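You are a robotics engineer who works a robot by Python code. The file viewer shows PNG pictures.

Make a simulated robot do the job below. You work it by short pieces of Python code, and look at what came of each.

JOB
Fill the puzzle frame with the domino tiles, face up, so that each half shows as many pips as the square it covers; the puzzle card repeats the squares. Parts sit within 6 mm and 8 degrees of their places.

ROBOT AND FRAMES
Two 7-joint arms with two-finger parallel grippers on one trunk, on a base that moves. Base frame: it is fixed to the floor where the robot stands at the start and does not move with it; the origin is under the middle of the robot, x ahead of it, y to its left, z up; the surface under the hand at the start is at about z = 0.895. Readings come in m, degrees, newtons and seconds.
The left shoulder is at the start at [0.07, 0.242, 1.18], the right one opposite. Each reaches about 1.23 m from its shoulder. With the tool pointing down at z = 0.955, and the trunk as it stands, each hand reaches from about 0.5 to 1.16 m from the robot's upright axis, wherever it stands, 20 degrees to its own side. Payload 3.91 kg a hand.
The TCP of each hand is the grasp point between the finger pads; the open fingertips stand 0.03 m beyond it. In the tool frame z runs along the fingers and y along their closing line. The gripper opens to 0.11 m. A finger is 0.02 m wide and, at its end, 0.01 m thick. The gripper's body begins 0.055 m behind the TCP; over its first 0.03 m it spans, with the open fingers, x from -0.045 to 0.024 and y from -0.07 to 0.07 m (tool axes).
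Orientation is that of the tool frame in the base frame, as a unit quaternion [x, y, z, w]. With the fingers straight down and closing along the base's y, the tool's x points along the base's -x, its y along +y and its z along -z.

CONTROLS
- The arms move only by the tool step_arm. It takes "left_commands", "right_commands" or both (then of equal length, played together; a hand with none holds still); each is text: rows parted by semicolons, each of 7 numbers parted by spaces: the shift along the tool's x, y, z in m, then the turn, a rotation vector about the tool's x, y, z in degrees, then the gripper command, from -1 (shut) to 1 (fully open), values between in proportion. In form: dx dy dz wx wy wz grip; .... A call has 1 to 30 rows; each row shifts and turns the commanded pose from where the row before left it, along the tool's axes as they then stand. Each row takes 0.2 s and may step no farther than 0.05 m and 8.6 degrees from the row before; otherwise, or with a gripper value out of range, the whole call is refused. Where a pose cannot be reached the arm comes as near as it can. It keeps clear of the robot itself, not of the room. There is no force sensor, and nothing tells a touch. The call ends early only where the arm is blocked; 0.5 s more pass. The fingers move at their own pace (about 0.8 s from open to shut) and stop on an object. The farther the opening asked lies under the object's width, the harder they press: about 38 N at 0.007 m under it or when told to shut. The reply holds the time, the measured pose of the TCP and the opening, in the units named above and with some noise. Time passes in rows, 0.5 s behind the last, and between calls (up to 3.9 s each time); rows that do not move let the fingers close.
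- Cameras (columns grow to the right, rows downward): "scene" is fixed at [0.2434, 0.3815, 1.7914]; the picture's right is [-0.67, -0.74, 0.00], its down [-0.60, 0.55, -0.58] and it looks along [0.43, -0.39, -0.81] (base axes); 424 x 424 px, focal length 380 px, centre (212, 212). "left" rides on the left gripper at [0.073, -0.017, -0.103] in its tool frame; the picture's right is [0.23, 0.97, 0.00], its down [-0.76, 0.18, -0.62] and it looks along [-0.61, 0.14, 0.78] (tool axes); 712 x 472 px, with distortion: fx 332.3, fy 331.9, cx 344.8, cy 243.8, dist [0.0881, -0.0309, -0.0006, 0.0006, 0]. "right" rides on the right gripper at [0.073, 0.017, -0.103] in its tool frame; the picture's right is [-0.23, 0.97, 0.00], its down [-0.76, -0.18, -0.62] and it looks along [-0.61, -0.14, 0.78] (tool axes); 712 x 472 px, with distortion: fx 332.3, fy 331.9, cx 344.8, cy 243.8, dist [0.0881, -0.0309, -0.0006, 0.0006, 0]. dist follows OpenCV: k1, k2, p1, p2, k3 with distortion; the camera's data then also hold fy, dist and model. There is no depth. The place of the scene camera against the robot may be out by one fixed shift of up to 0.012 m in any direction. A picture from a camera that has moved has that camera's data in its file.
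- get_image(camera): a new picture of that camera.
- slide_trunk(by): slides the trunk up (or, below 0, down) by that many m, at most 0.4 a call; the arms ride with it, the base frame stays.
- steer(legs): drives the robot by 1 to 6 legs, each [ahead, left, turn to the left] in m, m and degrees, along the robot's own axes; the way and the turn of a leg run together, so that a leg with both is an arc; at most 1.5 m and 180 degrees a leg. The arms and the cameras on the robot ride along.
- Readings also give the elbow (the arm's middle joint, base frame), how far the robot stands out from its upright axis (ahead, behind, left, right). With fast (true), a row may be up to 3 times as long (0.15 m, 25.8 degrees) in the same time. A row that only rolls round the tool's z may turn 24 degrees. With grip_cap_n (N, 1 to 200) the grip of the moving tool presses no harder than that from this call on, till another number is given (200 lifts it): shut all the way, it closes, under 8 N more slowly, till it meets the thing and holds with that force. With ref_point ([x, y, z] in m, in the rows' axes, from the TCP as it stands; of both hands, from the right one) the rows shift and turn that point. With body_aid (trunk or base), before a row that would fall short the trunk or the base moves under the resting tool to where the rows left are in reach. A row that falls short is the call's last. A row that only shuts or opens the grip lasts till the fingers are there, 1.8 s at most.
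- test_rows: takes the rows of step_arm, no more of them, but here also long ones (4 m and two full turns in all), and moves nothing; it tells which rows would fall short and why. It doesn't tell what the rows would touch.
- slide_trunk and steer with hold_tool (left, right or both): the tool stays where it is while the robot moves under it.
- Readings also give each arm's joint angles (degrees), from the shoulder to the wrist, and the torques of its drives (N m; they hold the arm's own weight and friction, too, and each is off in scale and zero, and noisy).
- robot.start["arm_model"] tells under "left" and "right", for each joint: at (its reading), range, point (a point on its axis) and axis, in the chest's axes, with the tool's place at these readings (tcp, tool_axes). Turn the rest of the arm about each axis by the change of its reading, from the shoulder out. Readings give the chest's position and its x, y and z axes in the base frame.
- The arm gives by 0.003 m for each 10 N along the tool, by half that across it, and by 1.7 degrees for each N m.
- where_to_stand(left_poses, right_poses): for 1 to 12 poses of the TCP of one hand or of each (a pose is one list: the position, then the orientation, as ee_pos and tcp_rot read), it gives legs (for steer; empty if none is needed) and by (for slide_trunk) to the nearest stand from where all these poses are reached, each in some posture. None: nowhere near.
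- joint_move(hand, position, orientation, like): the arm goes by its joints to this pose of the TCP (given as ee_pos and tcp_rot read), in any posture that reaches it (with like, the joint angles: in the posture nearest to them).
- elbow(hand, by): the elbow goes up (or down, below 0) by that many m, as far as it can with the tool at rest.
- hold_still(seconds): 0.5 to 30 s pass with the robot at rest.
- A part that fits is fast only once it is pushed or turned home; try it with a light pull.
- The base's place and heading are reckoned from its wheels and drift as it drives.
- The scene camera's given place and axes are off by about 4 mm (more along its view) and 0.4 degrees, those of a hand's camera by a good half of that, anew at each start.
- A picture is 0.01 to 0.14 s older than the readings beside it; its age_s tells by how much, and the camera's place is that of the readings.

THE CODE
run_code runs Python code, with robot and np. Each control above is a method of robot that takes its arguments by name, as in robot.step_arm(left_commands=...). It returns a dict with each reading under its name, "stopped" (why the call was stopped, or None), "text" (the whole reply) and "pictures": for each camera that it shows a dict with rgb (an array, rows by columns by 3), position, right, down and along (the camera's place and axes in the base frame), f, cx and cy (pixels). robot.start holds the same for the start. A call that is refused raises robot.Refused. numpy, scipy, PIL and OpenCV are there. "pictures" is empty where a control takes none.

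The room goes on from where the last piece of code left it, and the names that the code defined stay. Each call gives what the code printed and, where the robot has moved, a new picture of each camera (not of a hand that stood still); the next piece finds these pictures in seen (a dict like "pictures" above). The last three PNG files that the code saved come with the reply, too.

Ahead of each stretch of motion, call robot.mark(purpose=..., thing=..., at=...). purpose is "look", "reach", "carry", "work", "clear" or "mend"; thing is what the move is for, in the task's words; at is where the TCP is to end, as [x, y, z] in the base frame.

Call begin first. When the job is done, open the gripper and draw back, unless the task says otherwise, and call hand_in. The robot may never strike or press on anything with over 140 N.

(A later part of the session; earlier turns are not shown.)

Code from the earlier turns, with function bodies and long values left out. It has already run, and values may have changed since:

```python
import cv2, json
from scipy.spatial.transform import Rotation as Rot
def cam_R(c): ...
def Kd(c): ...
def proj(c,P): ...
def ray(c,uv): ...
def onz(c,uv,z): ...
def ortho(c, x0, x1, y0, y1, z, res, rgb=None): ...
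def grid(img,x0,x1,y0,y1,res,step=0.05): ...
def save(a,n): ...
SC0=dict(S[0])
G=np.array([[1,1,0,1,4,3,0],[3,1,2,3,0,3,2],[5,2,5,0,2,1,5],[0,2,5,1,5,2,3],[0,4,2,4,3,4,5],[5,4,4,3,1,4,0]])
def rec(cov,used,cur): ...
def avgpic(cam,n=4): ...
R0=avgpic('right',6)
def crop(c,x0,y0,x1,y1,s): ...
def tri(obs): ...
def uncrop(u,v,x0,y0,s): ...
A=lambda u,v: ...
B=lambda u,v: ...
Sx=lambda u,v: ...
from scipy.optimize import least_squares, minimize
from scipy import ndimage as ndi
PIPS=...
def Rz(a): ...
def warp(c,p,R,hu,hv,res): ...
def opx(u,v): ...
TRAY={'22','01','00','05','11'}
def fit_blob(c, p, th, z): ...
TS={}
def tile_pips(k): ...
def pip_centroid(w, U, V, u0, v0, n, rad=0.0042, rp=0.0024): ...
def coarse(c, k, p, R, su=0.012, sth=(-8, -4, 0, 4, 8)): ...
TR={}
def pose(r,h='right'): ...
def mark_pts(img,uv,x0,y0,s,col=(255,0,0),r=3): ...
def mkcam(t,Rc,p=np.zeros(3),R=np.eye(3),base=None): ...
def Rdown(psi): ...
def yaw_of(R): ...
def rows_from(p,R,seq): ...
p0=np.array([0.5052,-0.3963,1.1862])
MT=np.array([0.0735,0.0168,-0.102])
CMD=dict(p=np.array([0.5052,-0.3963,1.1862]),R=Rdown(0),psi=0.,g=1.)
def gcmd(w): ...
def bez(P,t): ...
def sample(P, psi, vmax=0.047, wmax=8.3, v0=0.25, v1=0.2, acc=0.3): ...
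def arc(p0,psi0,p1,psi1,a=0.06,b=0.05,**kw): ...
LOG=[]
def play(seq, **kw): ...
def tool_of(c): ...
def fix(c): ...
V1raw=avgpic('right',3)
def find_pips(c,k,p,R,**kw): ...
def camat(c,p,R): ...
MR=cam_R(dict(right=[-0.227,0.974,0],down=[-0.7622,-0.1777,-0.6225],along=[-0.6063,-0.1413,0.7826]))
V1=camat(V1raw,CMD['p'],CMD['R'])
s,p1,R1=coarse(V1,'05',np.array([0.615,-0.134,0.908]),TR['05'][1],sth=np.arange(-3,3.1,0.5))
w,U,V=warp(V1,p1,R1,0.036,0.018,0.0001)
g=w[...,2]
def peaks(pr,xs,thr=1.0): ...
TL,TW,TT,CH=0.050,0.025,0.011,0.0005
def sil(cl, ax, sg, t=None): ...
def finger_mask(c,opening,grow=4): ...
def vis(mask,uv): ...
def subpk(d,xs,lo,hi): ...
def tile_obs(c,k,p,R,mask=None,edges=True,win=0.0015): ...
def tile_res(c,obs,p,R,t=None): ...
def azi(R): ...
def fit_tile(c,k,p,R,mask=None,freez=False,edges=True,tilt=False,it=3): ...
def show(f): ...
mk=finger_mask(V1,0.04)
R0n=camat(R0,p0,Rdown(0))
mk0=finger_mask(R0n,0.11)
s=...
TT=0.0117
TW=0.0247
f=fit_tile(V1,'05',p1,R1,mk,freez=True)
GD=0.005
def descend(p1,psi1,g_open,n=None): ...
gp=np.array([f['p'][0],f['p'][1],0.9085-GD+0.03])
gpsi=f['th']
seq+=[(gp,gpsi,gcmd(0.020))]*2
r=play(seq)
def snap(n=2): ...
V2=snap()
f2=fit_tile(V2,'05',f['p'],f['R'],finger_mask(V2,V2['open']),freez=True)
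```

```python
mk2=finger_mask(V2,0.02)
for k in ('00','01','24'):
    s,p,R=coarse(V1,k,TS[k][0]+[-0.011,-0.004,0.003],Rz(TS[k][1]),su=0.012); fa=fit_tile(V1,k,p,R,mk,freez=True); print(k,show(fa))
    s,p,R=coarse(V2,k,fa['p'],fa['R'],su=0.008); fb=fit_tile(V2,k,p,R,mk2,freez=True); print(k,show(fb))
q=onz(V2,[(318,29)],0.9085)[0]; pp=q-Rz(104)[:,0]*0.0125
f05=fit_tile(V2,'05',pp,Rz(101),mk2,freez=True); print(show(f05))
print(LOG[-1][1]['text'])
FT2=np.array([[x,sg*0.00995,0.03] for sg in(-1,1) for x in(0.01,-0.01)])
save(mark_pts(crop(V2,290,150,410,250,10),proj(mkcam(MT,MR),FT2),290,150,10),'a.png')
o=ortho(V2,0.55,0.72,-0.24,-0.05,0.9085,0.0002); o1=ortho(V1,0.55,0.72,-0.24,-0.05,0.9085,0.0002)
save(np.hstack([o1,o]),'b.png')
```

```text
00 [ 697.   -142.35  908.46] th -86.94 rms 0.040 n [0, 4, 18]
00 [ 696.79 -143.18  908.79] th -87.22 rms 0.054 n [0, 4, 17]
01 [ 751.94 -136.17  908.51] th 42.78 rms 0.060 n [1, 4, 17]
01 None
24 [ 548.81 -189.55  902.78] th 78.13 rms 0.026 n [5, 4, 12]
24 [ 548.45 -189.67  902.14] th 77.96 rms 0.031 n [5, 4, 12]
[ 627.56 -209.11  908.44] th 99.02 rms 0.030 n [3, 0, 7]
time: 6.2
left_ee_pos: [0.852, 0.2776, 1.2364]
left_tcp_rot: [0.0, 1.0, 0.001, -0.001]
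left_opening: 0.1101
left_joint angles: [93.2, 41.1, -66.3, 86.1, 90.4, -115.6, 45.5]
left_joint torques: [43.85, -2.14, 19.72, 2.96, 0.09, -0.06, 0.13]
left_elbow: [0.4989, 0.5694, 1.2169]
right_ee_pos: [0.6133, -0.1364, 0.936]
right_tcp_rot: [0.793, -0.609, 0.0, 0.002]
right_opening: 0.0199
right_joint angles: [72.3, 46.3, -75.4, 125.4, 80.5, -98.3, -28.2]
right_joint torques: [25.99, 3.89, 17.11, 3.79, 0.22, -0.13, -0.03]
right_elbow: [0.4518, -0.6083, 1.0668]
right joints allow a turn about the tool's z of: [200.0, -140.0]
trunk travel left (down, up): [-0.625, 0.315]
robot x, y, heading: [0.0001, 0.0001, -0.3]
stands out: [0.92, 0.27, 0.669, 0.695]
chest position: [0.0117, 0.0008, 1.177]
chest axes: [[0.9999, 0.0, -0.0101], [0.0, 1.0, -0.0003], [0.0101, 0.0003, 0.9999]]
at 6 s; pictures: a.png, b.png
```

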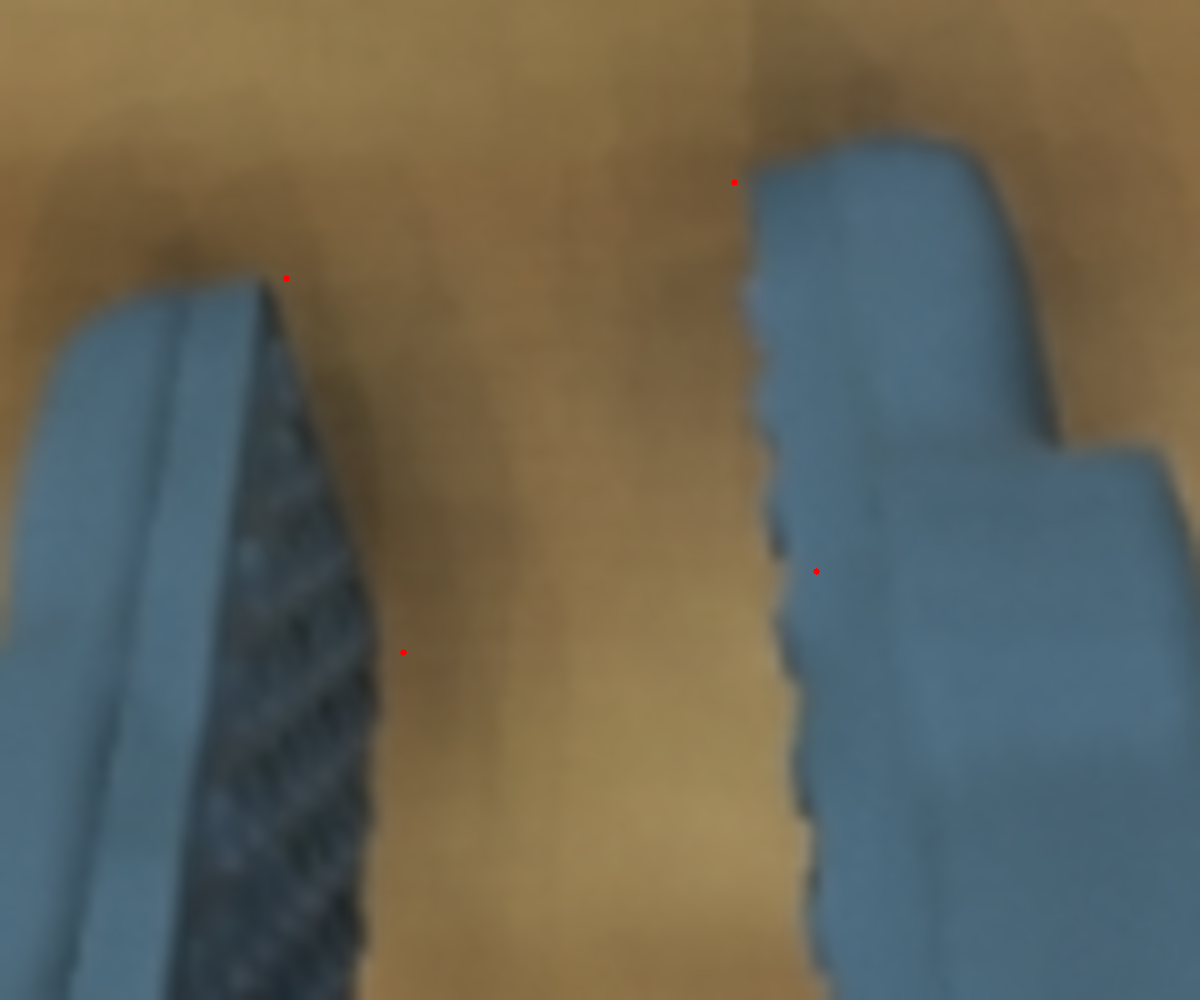

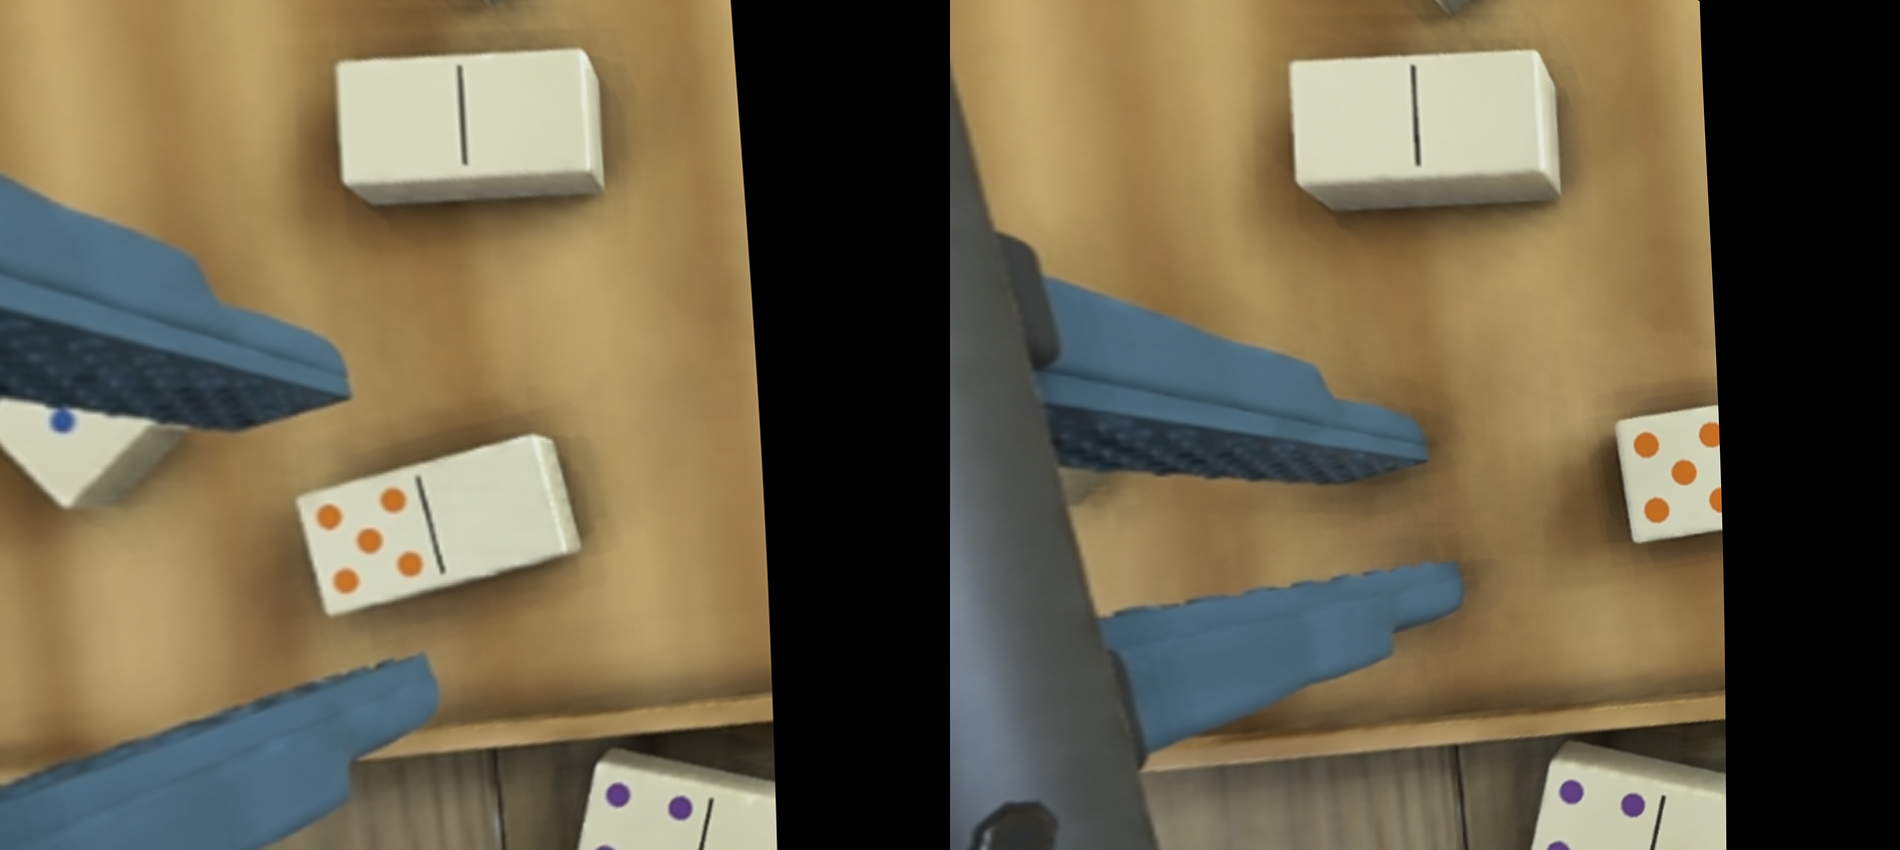

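```python
FTo=[(0.1099,0.01,-1,uncrop(414,141,170,180,8)),(0.1099,-0.01,-1,uncrop(561,402,170,180,8)),(0.1099,0.01,1,uncrop(145,146,455,125,8)),(0.1099,-0.01,1,uncrop(140,490,455,125,8)),
(0.0401,0.01,-1,uncrop(208,676,260,70,6)),(0.0401,-0.01,-1,uncrop(287,885,260,70,6)),(0.0401,0.01,1,uncrop(766,556,260,70,6)),
(0.0199,0.01,-1,uncrop(264,279,290,150,10)),(0.0199,0.01,1,uncrop(752,172,290,150,10))]
def fres(x):
    c=mkcam(x[:3],MR); return np.concatenate([proj(c,np.array([sx/0.01*x[4],sg*(o/2+x[3]),0.03]))-uv for o,sx,sg,uv in FTo])
r=least_squares(fres,np.r_[MT,0,0.01]); print(r.x.round(5),r.fun.round(2))
J=r.jac; print(np.sqrt(np.diag(np.linalg.inv(J.T@J)))*0.3*1000)
```

```text
[ 0.07429  0.01724 -0.10435  0.001    0.00981] [ 0.22 -0.13  0.1   0.83 -0.06  0.07 -0.09 -1.11  0.   -0.17 -0.12  0.5
  0.3  -0.25 -0.    0.05 -0.34  0.32]
[0.17272888 0.05516118 0.30627296 0.09022877 0.05829728]
at 6 s; pictures: none, as the robot has not moved
```

```python
MT=np.array([0.0743,0.0172,-0.1043])
def recam(c):
    return camat(c,c['tp'],c['tR'])
V1=recam(V1);V2=recam(V2);mk2=finger_mask(V2,0.02)
f05=fit_tile(V2,'05',onz(V2,[(318,29)],0.9108)[0]-Rz(99)[:,0]*0.0125,Rz(99),mk2,freez=True); print(show(f05))
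gp=np.array([f05['p'][0],f05['p'][1],0.9108-0.006+0.03]); gpsi=f05['th']
robot.mark(purpose='mend',thing='domino tile 0-5',at=gp.round(4).tolist())
P,ps=arc(CMD['p'],CMD['psi'],gp,gpsi,a=0.04,b=0.05,vmax=0.025)
r=play([(p,a,gcmd(0.038)) for p,a in zip(P,ps)])
V3=snap(); f3=fit_tile(V3,'05',f05['p'],f05['R'],finger_mask(V3,V3['open']),freez=True); print(show(f3)); print(CMD['p'])
print('given-cmd',((V3['given']['position']-V3['position'])*1000).round(1))
save(crop(V3,260,110,460,280,6),'a.png')
```

```text
[ 627.37 -209.98  910.74] th 99.02 rms 0.030 n [3, 0, 7]
t 8.7 rows 8 stopped None err mm [-2.1  2.5  1.2] rot [ 0.06  0.25 -0.1 ] open 0.038 j [71.2, 54.0, -73.9, 125.0, 81.2, -96.6, -30.1]
[ 627.92 -210.1   911.45] th 99.33 rms 0.044 n [5, 4, 18]
[ 0.62737265 -0.20998337  0.9348    ]
given-cmd [-3.9  1.8  0.6]
at 9 s; pictures: scene, right, a.png
```

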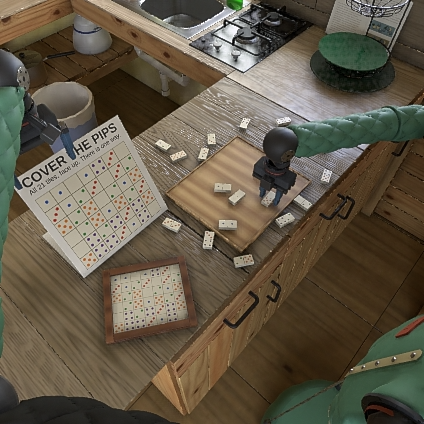

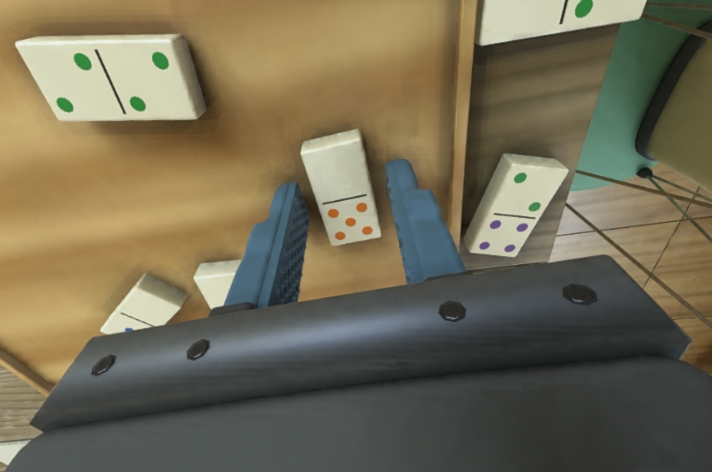

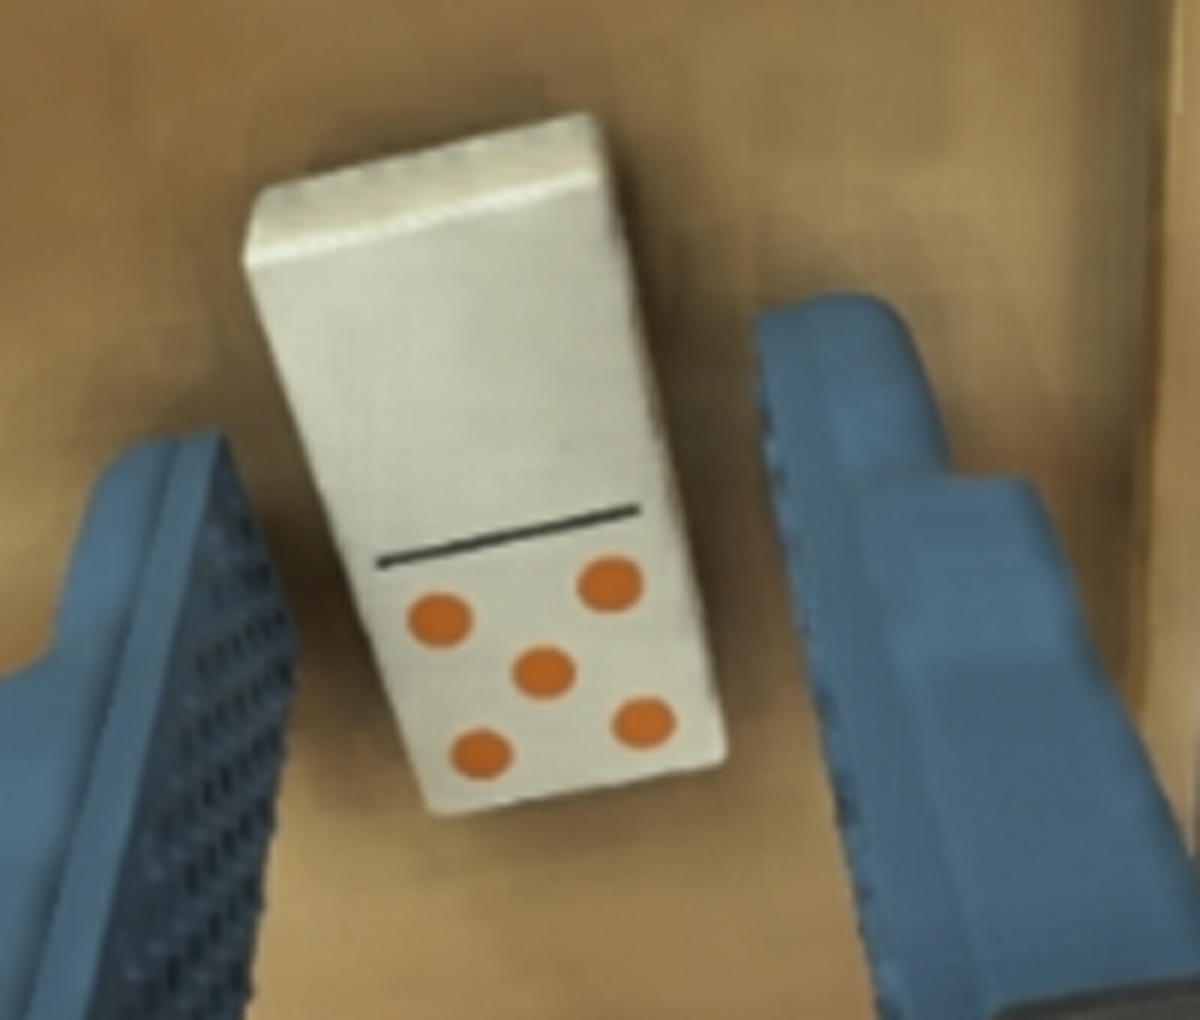

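```python
robot.mark(purpose='reach',thing='domino tile 0-5',at=CMD['p'].round(4).tolist())
r=play([(CMD['p'],CMD['psi'],gcmd(0.018))],grip_cap_n=12)
V4=snap(); f4=fit_tile(V4,'05',f3['p'],f3['R'],finger_mask(V4,V4['open']),freez=True); print(show(f4)); print(CMD['p'])
print('given-cmd',((V4['given']['position']-V4['position'])*1000).round(1))
save(crop(V4,260,110,460,280,6),'a.png')
```

```text
t 10.1 rows 1 stopped None err mm [-2.2  0.6  2.6] rot [-0.1   0.24 -0.1 ] open 0.0243 j [71.3, 53.9, -73.9, 125.1, 81.1, -96.8, -30.0]
[ 627.65 -210.68  910.83] th 99.33 rms 0.034 n [2, 4, 8]
[ 0.62737265 -0.20998337  0.9348    ]
given-cmd [-3.3  2.4  1.2]
at 10 s; pictures: scene, right, a.png
```

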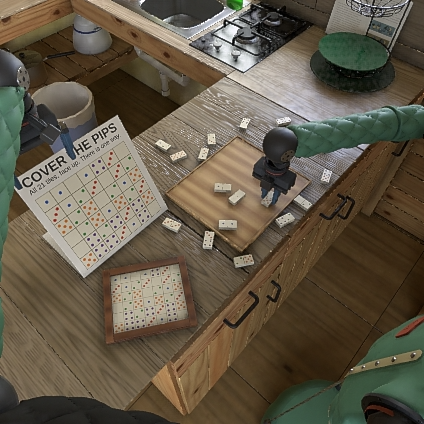

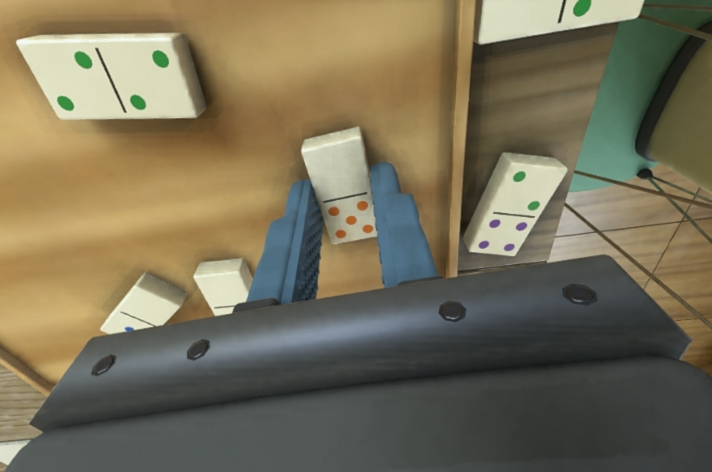

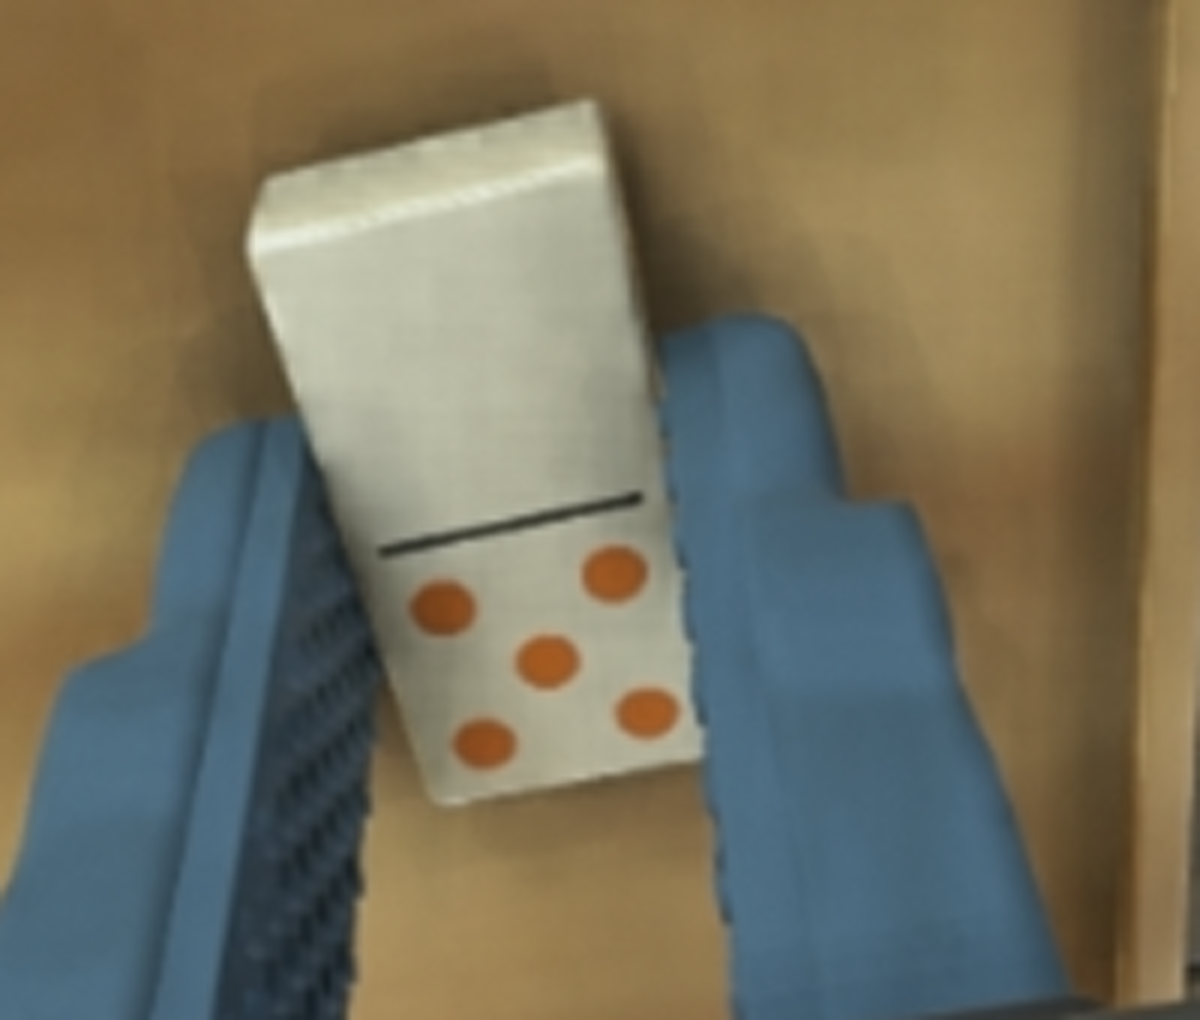

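```python
_fm=finger_mask
def fmask(c): return _fm(c,c['open']+0.001,grow=1)
f4=fit_tile(V4,'05',f3['p'],f3['R'],fmask(V4),freez=True); print(show(f4))
def inhand(c,f): return c['tR'].T@(f['p']-c['tp']), c['tR'].T@f['R']
print(inhand(V4,f4)[0]*1000)
R0n=camat(R0,p0,Rdown(0)); mk0=finger_mask(R0n,0.11)
TP={}
for k in TR:
    z=0.9108 if k in TRAY else 0.905
    s,p,R=coarse(R0n,k,onz(R0n,proj(R0,TR[k][0]),z)[0],TR[k][1],su=0.004); f=fit_tile(R0n,k,p,R,mk0); TP[k]=(f['p'],f['th']); print(k,show(f))
for c,ks in((V1,('00','01','24')),(V3,('22','24'))):
  for k in ks:
    m=finger_mask(c,0.04)
    s,p,R=coarse(c,k,TS[k][0]+([-0.011,-0.004,0.0058] if k in TRAY else [-0.011,-0.009,0]),Rz(TS[k][1]),su=0.012); f=fit_tile(c,k,p,R,m,freez=True); print(k,show(f)); TP[k]=(f['p'],f['th'])
def scam(x):
    c=dict(SC0); c['position']=SC0['position']+x[:3]; c['right'],c['down'],c['along']=cam_R(SC0)@Rot.from_rotvec(x[3:6],degrees=True).as_matrix().T; return c
SP=[(TP[k][0],proj(SC0,TS[k][0]),0.6) for k in TP]
def calib_scene():
    r=least_squares(lambda x:np.r_[np.concatenate([(proj(scam(x),p)-uv)/s for p,uv,s in SP]),x[:3]/0.008,x[3:]/0.4],np.zeros(6)); print(r.x.round(4),np.sqrt((r.fun[:-6]**2).mean())); return scam(r.x)
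SC=calib_scene()
for k in TS:
    if k not in TP: TP[k]=(onz(SC,proj(SC0,TS[k][0]),0.9108 if k in TRAY else 0.905)[0],TS[k][1])
C=lambda u,v:uncrop(u,v,95,245,10)
cs=[((0,0),C(204,348)),((0,1),C(304,330)),((0,3),C(503,292)),((1,1),C(312,420)),((2,5),C(728,432)),((3,3),C(538,569)),((5,4),C(669,743)),((5,0),C(239,831)),((2,0),C(218,533)),((4,6),C(861,601)),((0,5),C(700,255)),((2,6),C(828,414))]
def cellpos(F,r,c,z=0.):
    # F: x,y,z of the floor centre, azimuth of 'up' (towards row 0), pitch
    R=Rz(F[3]); return np.array(F[:3])+R[:,0]*(2.5-r)*F[4]+R[:,1]*(3-c)*F[4]+[0,0,z]
r=least_squares(lambda x:np.concatenate([proj(SC,cellpos([x[0],x[1],0.897,x[2],x[3]],*rc))-uv for rc,uv in cs]),[0.62,0.24,-32,0.0256]); print(r.x,r.fun.std())
F=np.array([r.x[0],r.x[1],0.897,r.x[2],r.x[3]])
print(cellpos(F,4.5,6))
```

```text
[ 627.62 -210.85  911.11] th 99.40 rms 0.088 n [5, 4, 9]
[ 0.88969823 -0.10680361 23.69236106]
45 [ 568.46 -408.73  905.  ] th 114.43 rms 0.076 n [9, 4, 12]
03 [ 659.61 -498.26  905.  ] th 172.53 rms 0.110 n [3, 3, 15]
35 [ 763.1  -416.92  905.  ] th 167.83 rms 0.116 n [8, 0, 17]
14 [ 760.19 -515.2   905.  ] th 61.17 rms 0.121 n [4, 2, 15]
02 [ 551.87 -274.23  905.  ] th -177.08 rms 0.073 n [2, 4, 18]
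24 [ 546.83 -188.67  905.  ] th 77.97 rms 0.090 n [6, 4, 18]
05 [ 613.53 -134.86  910.8 ] th 104.90 rms 0.080 n [5, 4, 12]
11 [643.08 -52.48 910.8 ] th -135.10 rms 0.068 n [2, 4, 13]
00 [ 695.75 -141.23  910.8 ] th -86.44 rms 0.097 n [0, 3, 9]
00 [ 696.83 -143.23  910.77] th -86.93 rms 0.039 n [0, 4, 18]
01 [ 751.77 -137.05  910.81] th 42.78 rms 0.060 n [1, 4, 17]
24 [ 548.65 -190.43  905.08] th 78.13 rms 0.026 n [5, 4, 12]
22 [ 703.83 -261.03  912.4 ] th 177.97 rms 0.039 n [4, 4, 18]
24 [ 548.53 -190.99  905.01] th 78.06 rms 0.043 n [6, 4, 15]
[-0.0072  0.0027  0.006  -0.2281  0.0806 -0.3637] 0.41875934671198484
[ 6.25742964e-01  2.40718082e-01 -3.04187510e+01  2.57906843e-02] 0.059890138928460034
[0.54208716 0.20011292 0.897     ]
at 10 s; pictures: none, as the robot has not moved
```

```python
HAND=inhand(V4,f4)
tp=cellpos(F,4.5,6); hov=np.array([tp[0],tp[1],0.965])
robot.mark(purpose='carry',thing='domino tile 0-5',at=[round(tp[0],4),round(tp[1],4),0.94])
P,ps=arc(CMD['p'],CMD['psi'],hov,F[3],a=0.07,b=0.04)
r=play([(p,a,CMD['g']) for p,a in zip(P,ps)])
V5=snap(3)
print('given-cmd',((V5['given']['position']-V5['position'])*1000).round(1))
save(cv2.resize(V5['rgb'],None,fx=2,fy=2,interpolation=cv2.INTER_CUBIC),'a.png')
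```

```text
t 14.9 rows 19 stopped None err mm [-3.3 -2.2  0.3] rot [0.14 0.08 0.15] open 0.0242 j [79.5, 9.5, -82.9, 113.6, 82.0, -98.8, 133.1]
given-cmd [-3.7 -3.1 -1.3]
at 15 s; pictures: scene, right, a.png
```

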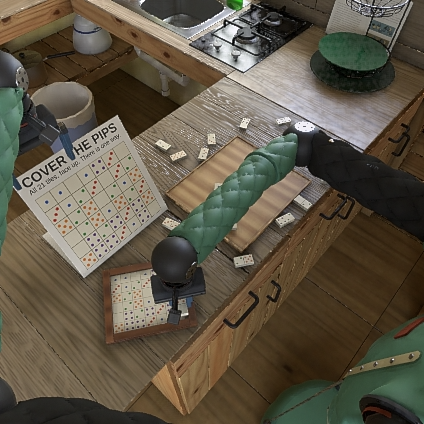

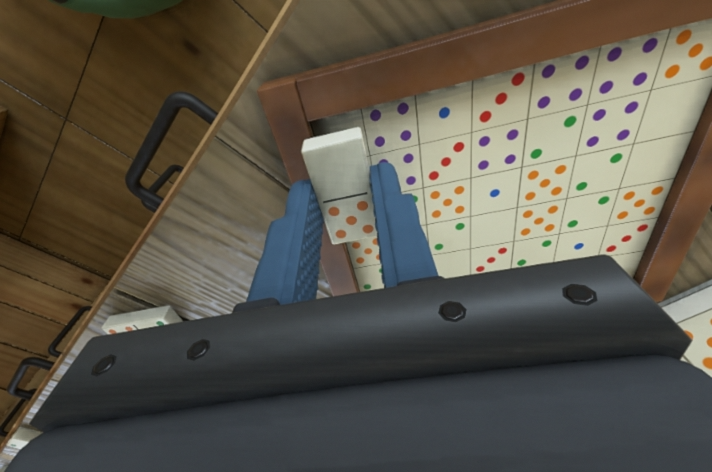

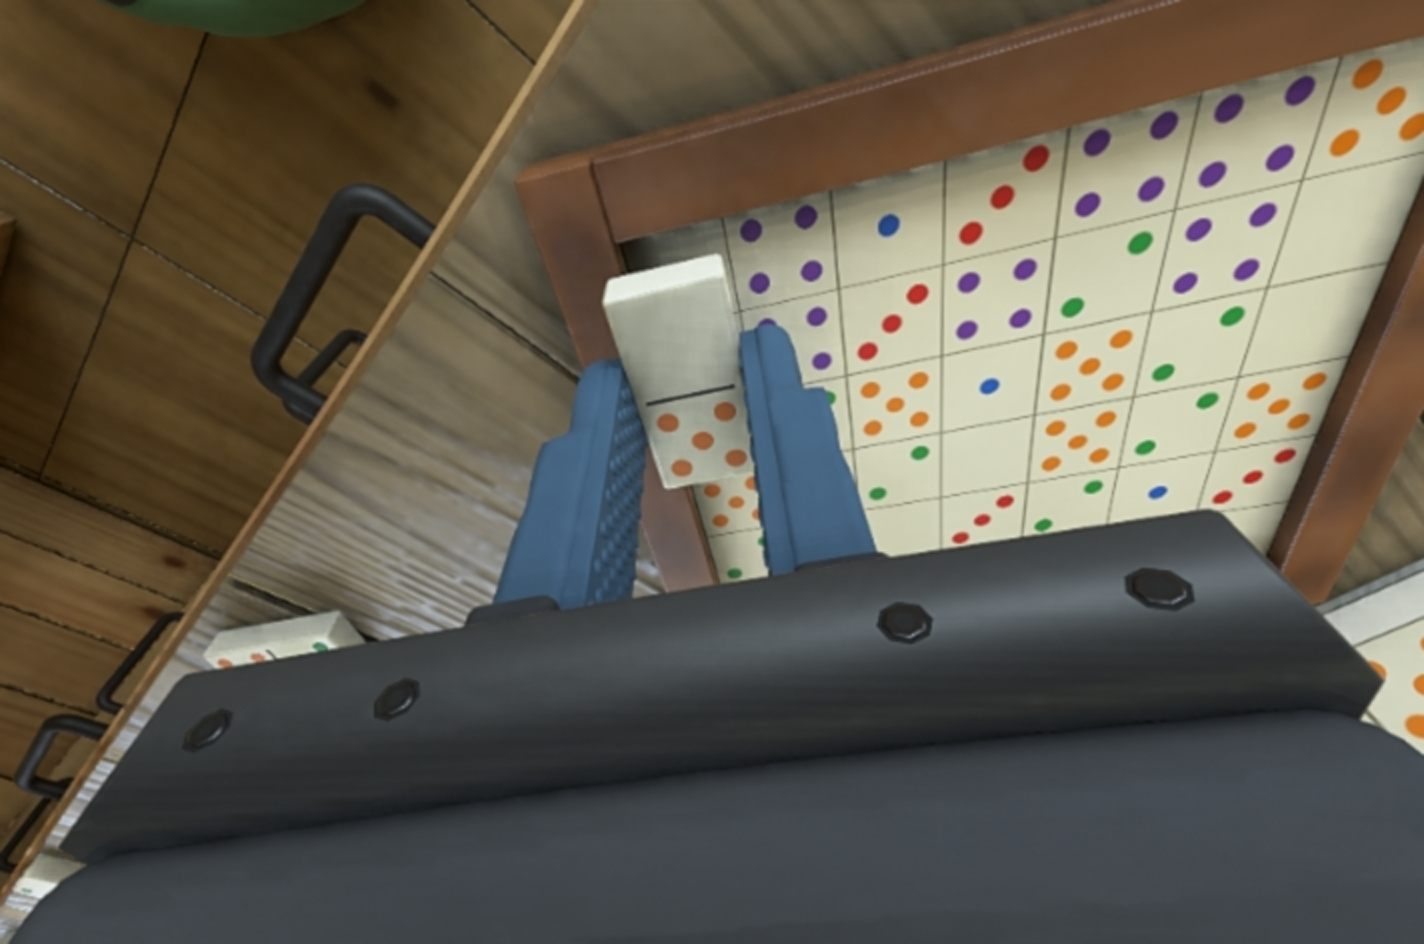

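```python
FP=[(r_,c_,a,b,int(G[r_,c_])) for r_ in range(6) for c_ in range(7) for a,b in PIPS[int(G[r_,c_])]]
# frame axes: u = up (towards row 0), v = left (towards col 0); diagonal pips run from lower left to upper right
def fp_xy(i,pitch,ratio):
    r_,c_,a,b,n=FP[i]; return np.array([(2.5-r_+a*ratio)*pitch,(3-c_-b*ratio)*pitch])
PITCH,RATIO=0.0258,0.265
def floor_obs(c,p,R,mask,skip=lambda i:False):
    res=0.00025; w,U,V=warp(c,p,R,0.09,0.1,res); out=[]
    for i in range(len(FP)):
        if skip(i): continue
        u0,v0=fp_xy(i,PITCH,RATIO)
        if not all(vis(mask,proj(c,p+R[:,0]*(u0+du)+R[:,1]*(v0+dv))) for du,dv in((0,.003),(0,-.003),(.003,0),(-.003,0))): continue
        j=int((u0+0.09)/res);k=int((0.1-v0)/res); sl=(slice(max(k-36,0),k+36),slice(max(j-36,0),j+36))
        q=pip_centroid(w[sl],U[sl],V[sl],u0,v0,FP[i][4])
        if q: out.append((i,proj(c,p+R[:,0]*q[0]+R[:,1]*q[1]),q[2]))
    return out
def box_mask(c,p,R,m=None,grow=2,dims=None):
    m=np.zeros((472,712),np.uint8) if m is None else m
    P=np.array([[x,y,z] for x in(-TL/2,TL/2) for y in(-TW/2,TW/2) for z in(0,-TT)])@R.T+p
    uv=proj(c,P)
    if (uv<-5000).any(): return m
    t=np.zeros_like(m); cv2.fillConvexPoly(t,cv2.convexHull(np.round(uv).astype(np.int32)),1)
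    return m|cv2.dilate(t,np.ones((2*grow+1,2*grow+1),np.uint8))
hp=V5['tp']+V5['tR']@HAND[0]; hR=V5['tR']@HAND[1]
m5=box_mask(V5,hp,hR,fmask(V5))
man=[((5,4),(888.5,225)),((3,3),(989,386)),((1,1),(1157,492)),((2,0),(1278,406)),((5,0),(1391,100)),((3,4),(895,404))]
r=least_squares(lambda x:np.concatenate([proj(V5,cellpos([x[0],x[1],x[2],x[3],PITCH],*rc))-uncrop(*uv,0,0,2) for rc,uv in man]),F[:4]); print(r.x)
fp,fR=r.x[:3],Rz(r.x[3])
ob5=floor_obs(V5,fp,fR,m5); print(len(ob5),np.mean([o[2] for o in ob5]))
def fl_res(c,ob,p,R,pitch,ratio):
    P=np.array([np.r_[fp_xy(i,pitch,ratio),0] for i,_,_ in ob])@R.T+p
    return (proj(c,P)-np.array([o[1] for o in ob])).ravel()
r=least_squares(lambda x:fl_res(V5,ob5,fp+x[:3]*1e-3,Rot.from_rotvec(x[3:6],degrees=True).as_matrix()@fR,PITCH,x[6]),np.r_[np.zeros(6),RATIO],loss='soft_l1',f_scale=0.2)
print(r.x.round(4),r.fun.std()); fp=fp+r.x[:3]*1e-3; fR=Rot.from_rotvec(r.x[3:6],degrees=True).as_matrix()@fR; RATIO=r.x[6]; print(fp,azi(fR))
w,U,V=warp(V5,fp,fR,0.11,0.125,0.0002)
img=np.clip(w,0,255).astype(np.uint8).copy()
for r_ in range(7):
  for c_ in range(8): cv2.circle(img,(int(round(((3-r_)*PITCH+0.11)/0.0002)),int(round((0.125-(3.5-c_)*PITCH)/0.0002))),2,(255,0,0),-1)
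save(np.rot90(img),'b.png')
f5=fit_tile(V5,'05',hp,hR,fmask(V5),freez=True,edges=False); print(show(f5),inhand(V5,f5)[0]*1000)
save(crop(V5,240,50,440,200,7),'a.png')
```

```text
[  0.62643382   0.24081246   0.90084423 -30.4801701 ]
67 0.0025819366137563196
[-0.2425 -0.0478  0.5169 -0.2319 -0.037  -0.0293  0.2586] 0.10638023840440494
[0.62619136 0.24076471 0.90136114] -30.50921737126855
[541.23 200.79 941.69] th -30.36 rms 0.085 n [4, 4, 0] [ 1.08423839  0.15012479 23.31051942]
at 15 s; pictures: b.png, a.png
```

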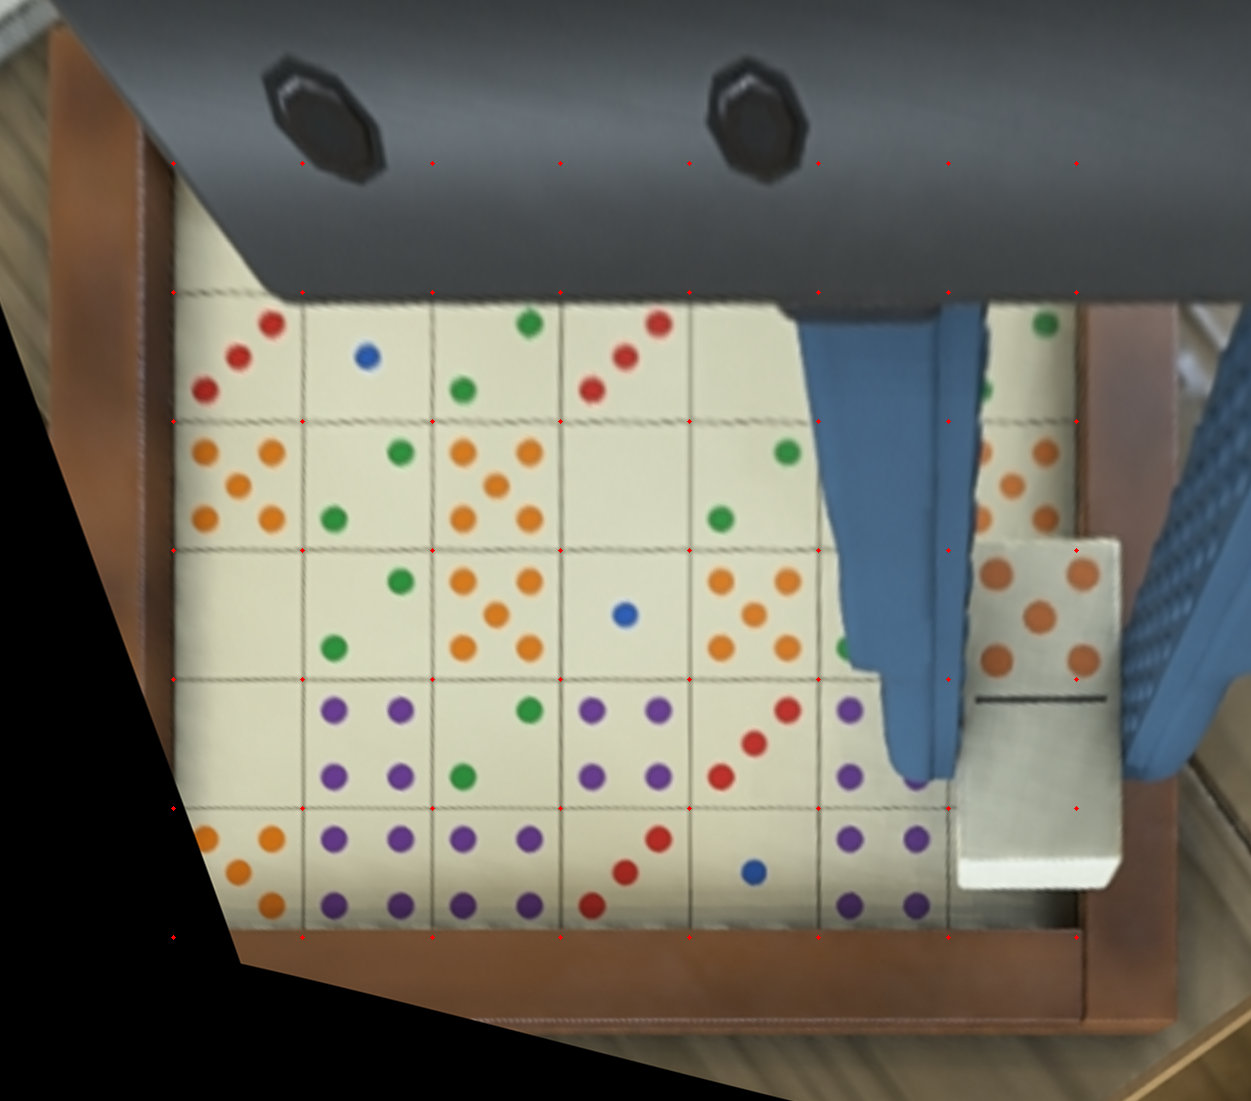

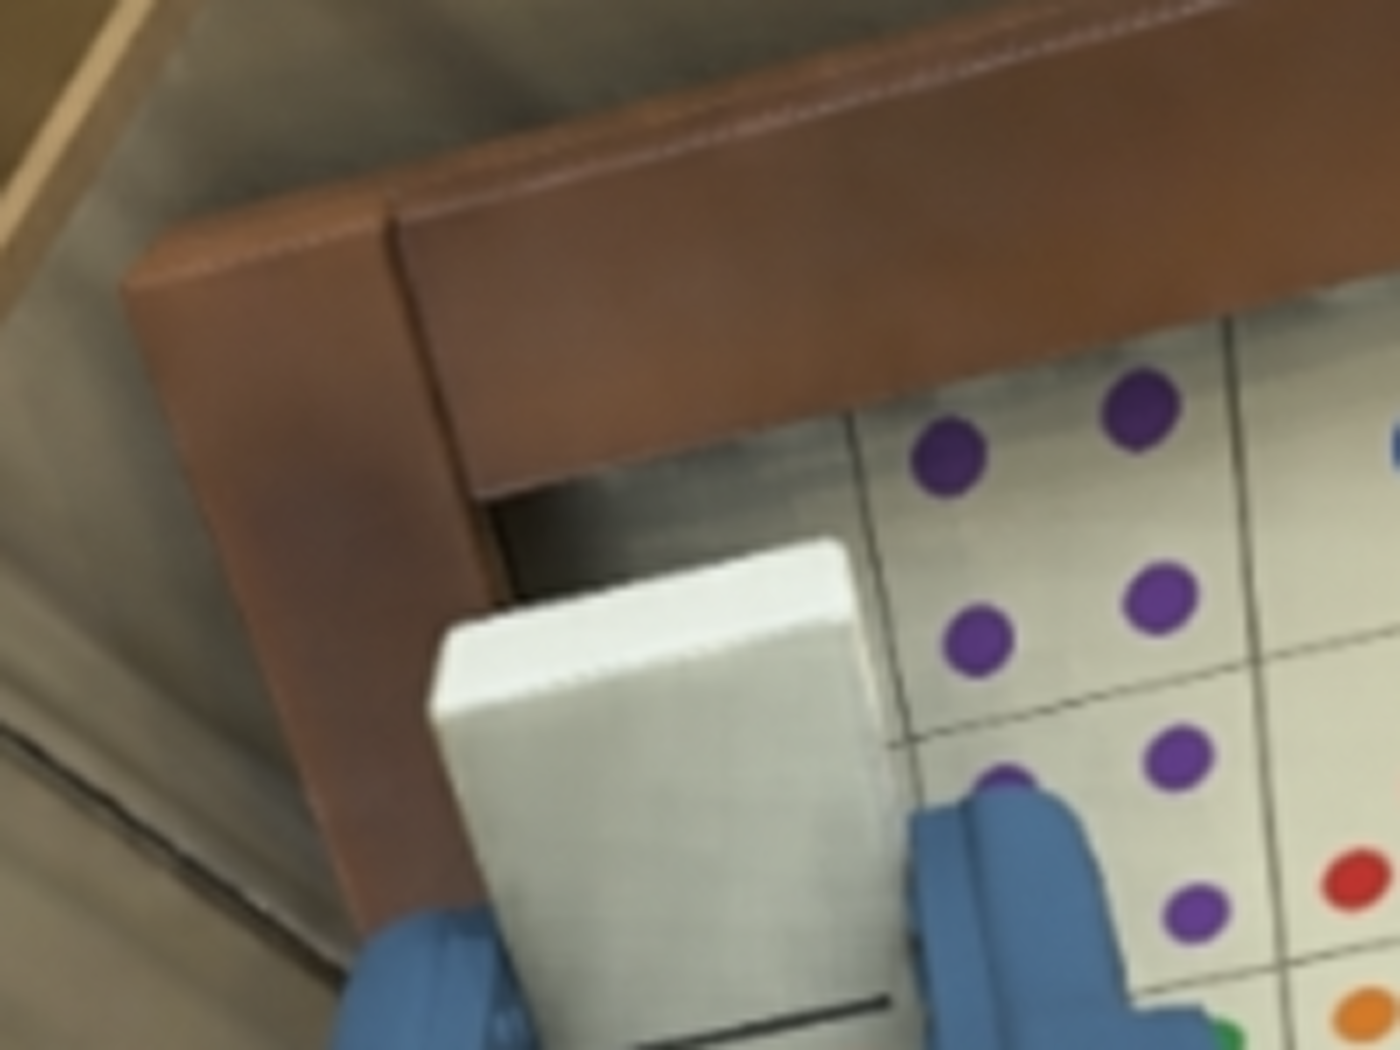

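```python
def fit_floor(c,p,R,mask):
    ob=floor_obs(c,p,R,mask)
    r=least_squares(lambda x:fl_res(c,ob,p+x[:3]*1e-3,Rot.from_rotvec(x[3:6],degrees=True).as_matrix()@R,PITCH,RATIO),np.zeros(6),loss='soft_l1',f_scale=0.2)
    return p+r.x[:3]*1e-3,Rot.from_rotvec(r.x[3:6],degrees=True).as_matrix()@R,len(ob),r.fun.std()
for c in (camat(seen['right'],CMD['p'],CMD['R']),snap(2)):
    a=fit_floor(c,fp,fR,m5); print((a[0]-fp)*1000,Rot.from_matrix(a[1]@fR.T).as_rotvec(degrees=True),a[2:],c['age_s'])
print(seen['right']['position'],V5['given']['position'])
for TT,TW in((0.0117,0.0247),(0.012,0.025)):
  for e in (False,True):
    f5=fit_tile(V5,'05',hp,hR,fmask(V5),freez=True,edges=e); print(show(f5),inhand(V5,f5)[0]*1000); print(f5['r'].round(2))
TT,TW=0.0117,0.0247
w,U,V=warp(V5,f5['p'],f5['R'],0.036,0.018,0.0001);save(cv2.resize(w,None,fx=2,fy=2),'a.png')
```

```text
[-0.00473895 -0.00048617  0.00615274] [-0.00141597  0.00194838 -0.00055148] (67, np.float64(0.10986429113233631)) 0.048
[-0.00215043  0.00014235  0.00231531] [0.00018497 0.0005362  0.00025217] (67, np.float64(0.10426095924231445)) 0.048
[0.483  0.2495 1.068 ] [0.483  0.2495 1.068 ]
[541.23 200.79 941.69] th -30.36 rms 0.085 n [4, 4, 0] [ 1.08423839  0.15012479 23.31051942]
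[-0.05 -0.25 -0.02  0.1  -0.04  0.01  0.01  0.01  0.07  0.04  0.01  0.01]
[541.32 200.65 941.44] th -30.26 rms 0.069 n [4, 4, 7] [ 0.92955792  0.07733939 23.55670613]
[-0.07 -0.23 -0.01  0.14 -0.03  0.    0.02  0.03  0.05  0.02  0.01  0.01
 -0.05  0.01 -0.01 -0.01 -0.02  0.04  0.03]
[541.23 200.79 941.69] th -30.36 rms 0.085 n [4, 4, 0] [ 1.08423839  0.15012479 23.31051942]
[-0.05 -0.25 -0.02  0.1  -0.04  0.01  0.01  0.01  0.07  0.04  0.01  0.01]
[541.44 200.57 941.23] th -30.31 rms 0.071 n [4, 4, 7] [ 0.79290741  0.06856674 23.76990979]
[-0.07 -0.25 -0.02  0.14 -0.01 -0.01  0.03  0.02  0.04  0.01 -0.01 -0.01
 -0.05  0.02 -0.03 -0.03 -0.03  0.   -0.01]
at 15 s; pictures: a.png
```

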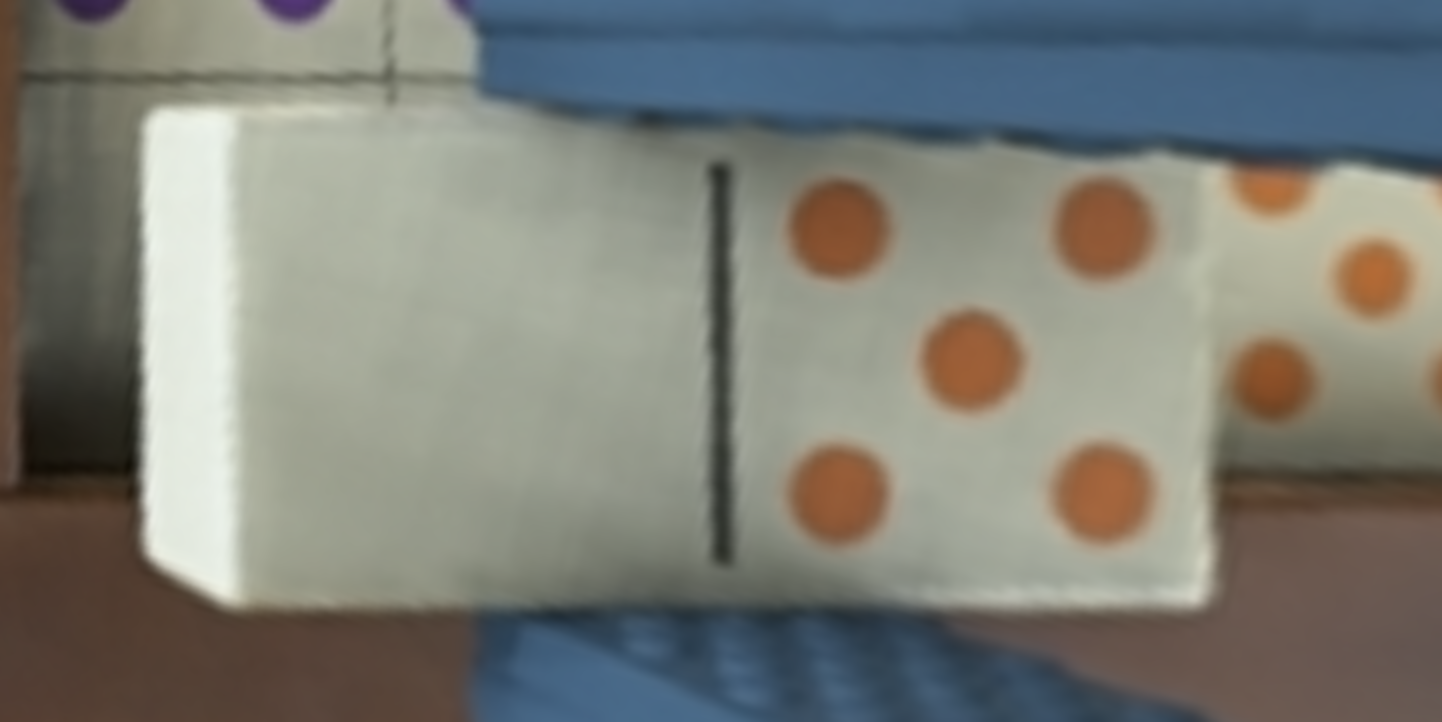

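```python
def pip_centroid(w,U,V,u0,v0,n,rad=0.0040,rp=0.0025):
    if n==5: ch=w[...,2]
    elif n==2: ch=(w[...,0]+w[...,2])/2
    elif n==3: ch=(w[...,1]+w[...,2])/2
    else: ch=(w[...,0]+w[...,1])/2
    near=(abs(U[0]-u0)<0.008); nr=(abs(V[:,0]-v0)<0.008)
    ch=ch[nr][:,near];U=U[nr][:,near];V=V[nr][:,near];w=w[nr][:,near]
    if ch.size<100: return None
    u,v=u0,v0
    for it in range(5):
        d=np.hypot(U-u,V-v); m=d<(rad if it<2 else 0.0034)
        ring=(d>0.0033)&(d<rad+0.0002)
        if m.sum()<10 or ring.sum()<10: return None
        if it<2: bg=np.percentile(ch[ring],70)+0*ch
        else:
            A_=np.c_[np.ones(ring.sum()),U[ring]-u,V[ring]-v]; y=ch[ring]; co=np.linalg.lstsq(A_,y,rcond=None)[0]
            ok=(y-A_@co)>-0.08*co[0]
            if ok.mean()<0.85: return None
            co=np.linalg.lstsq(A_[ok],y[ok],rcond=None)[0]; bg=co[0]+co[1]*(U-u)+co[2]*(V-v)
        if bg[m].min()<50: return None
        q=ch/np.maximum(bg,1); lo=np.percentile(q[m],10)
        if lo>0.78: return None
        wt=np.clip((1-q)/(1-lo)-0.25,0,0.5)*m
        u,v=(wt*U).sum()/wt.sum(),(wt*V).sum()/wt.sum()
    res=abs(U[0,1]-U[0,0]); r=np.sqrt((wt/0.5).sum()*res*res/np.pi)
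    if not 0.8*rp<r<1.2*rp: return None
    col=w[np.hypot(U-u,V-v)<0.0012].mean(0)
    good={1:col[2]>col[0]+10,2:col[1]>col[0]+8 and col[1]>col[2],3:col[0]>col[1]+25,4:col[2]>col[1]+3 and col[0]>col[1],5:col[0]>col[2]+40}[n]
    return (u,v,r) if good else None
fp,fR,n_,s_=fit_floor(V5,fp,fR,m5); print(fp,azi(fR),n_,s_)
f5=fit_tile(V5,'05',hp,hR,fmask(V5),freez=True); print(show(f5),inhand(V5,f5)[0]*1000)
HAND=inhand(V5,f5)
RIM=0.0071
def tool_for(u,v,zb,th,fp,fR,hand):
    # tool position and yaw that put the held tile at (u,v), its underside zb over the floor
    cur=azi(fR.T@CMD['R']@hand[1]); d=(th-cur+180)%360-180; psi=CMD['psi']+d
    return fp+fR@np.array([u,v,zb+TT])-Rdown(psi)@hand[0],psi
depth=0.03-HAND[0][2]; zb=RIM+0.0009-(TT-depth); print('depth',depth,'zb',zb)
pf,psf=tool_for(-0.0518,-0.0774,zb,0.,fp,fR,HAND); print(pf,psf)
def lower(pf,psf,off,fR):
    o=fR@np.array([off[0],off[1],0]); p0_,ps0=CMD['p'],CMD['psi']; dz=p0_[2]-pf[2]; seq=[]
    for sh,so,z in((0.8,1,0.68),(1,1,0.38),(1,1,0.15),(1,0.6,0.03),(1,0,0)):
        p=p0_+(pf+o*so-p0_)*sh; p[2]=pf[2]+dz*z; seq.append((p,ps0+(psf-ps0)*sh,CMD['g']))
    return seq
robot.mark(purpose='carry',thing='domino tile 0-5',at=pf.round(4).tolist())
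r=play(lower(pf,psf,(0.0015,0.0012),fR))
V6=snap(2)
hp=V6['tp']+V6['tR']@HAND[0]; hR=V6['tR']@HAND[1]
m6=box_mask(V6,hp,hR,fmask(V6))
fp6,fR6,n_,s_=fit_floor(V6,fp,fR,m6); print(fp6,azi(fR6),n_,s_,Rot.from_matrix(fR6@fR.T).as_rotvec(degrees=True))
f6=fit_tile(V6,'05',hp,hR,fmask(V6),freez=True); print(show(f6),inhand(V6,f6)[0]*1000)
print('in frame',fR6.T@(f6['p']-fp6)*1000,azi(fR6.T@f6['R']))
save(crop(V6,240,70,440,270,6),'a.png')
```

```text
[0.62630008 0.24076687 0.90122913] -30.498541868386763 67 0.039503128227005
[541.41 200.53 941.25] th -30.21 rms 0.019 n [5, 4, 7] [7.91808197e-01 2.00360456e-02 2.37461215e+01]
depth 0.006253878480524472 zb 0.0025538784805244717
[0.54304917 0.1999923  0.93932777] -30.70679168975414
t 16.1 rows 5 stopped None err mm [-1.7  0.5  0.4] rot [0.14 0.08 0.08] open 0.0242 j [78.1, 9.5, -84.3, 113.0, 80.0, -97.8, 132.9]
[0.62458924 0.24002192 0.90013616] -30.31444907102392 52 0.03746050738868699 [0.07401016 0.02671117 0.18417254]
[542.43 200.35 915.46] th -30.49 rms 0.029 n [5, 4, 6] [ 7.17226756e-01 -6.01870465e-03  2.38645018e+01]
in frame [-50.88719653 -75.74212404  15.24372711] -0.17696450192736257
at 16 s; pictures: scene, right, a.png
```

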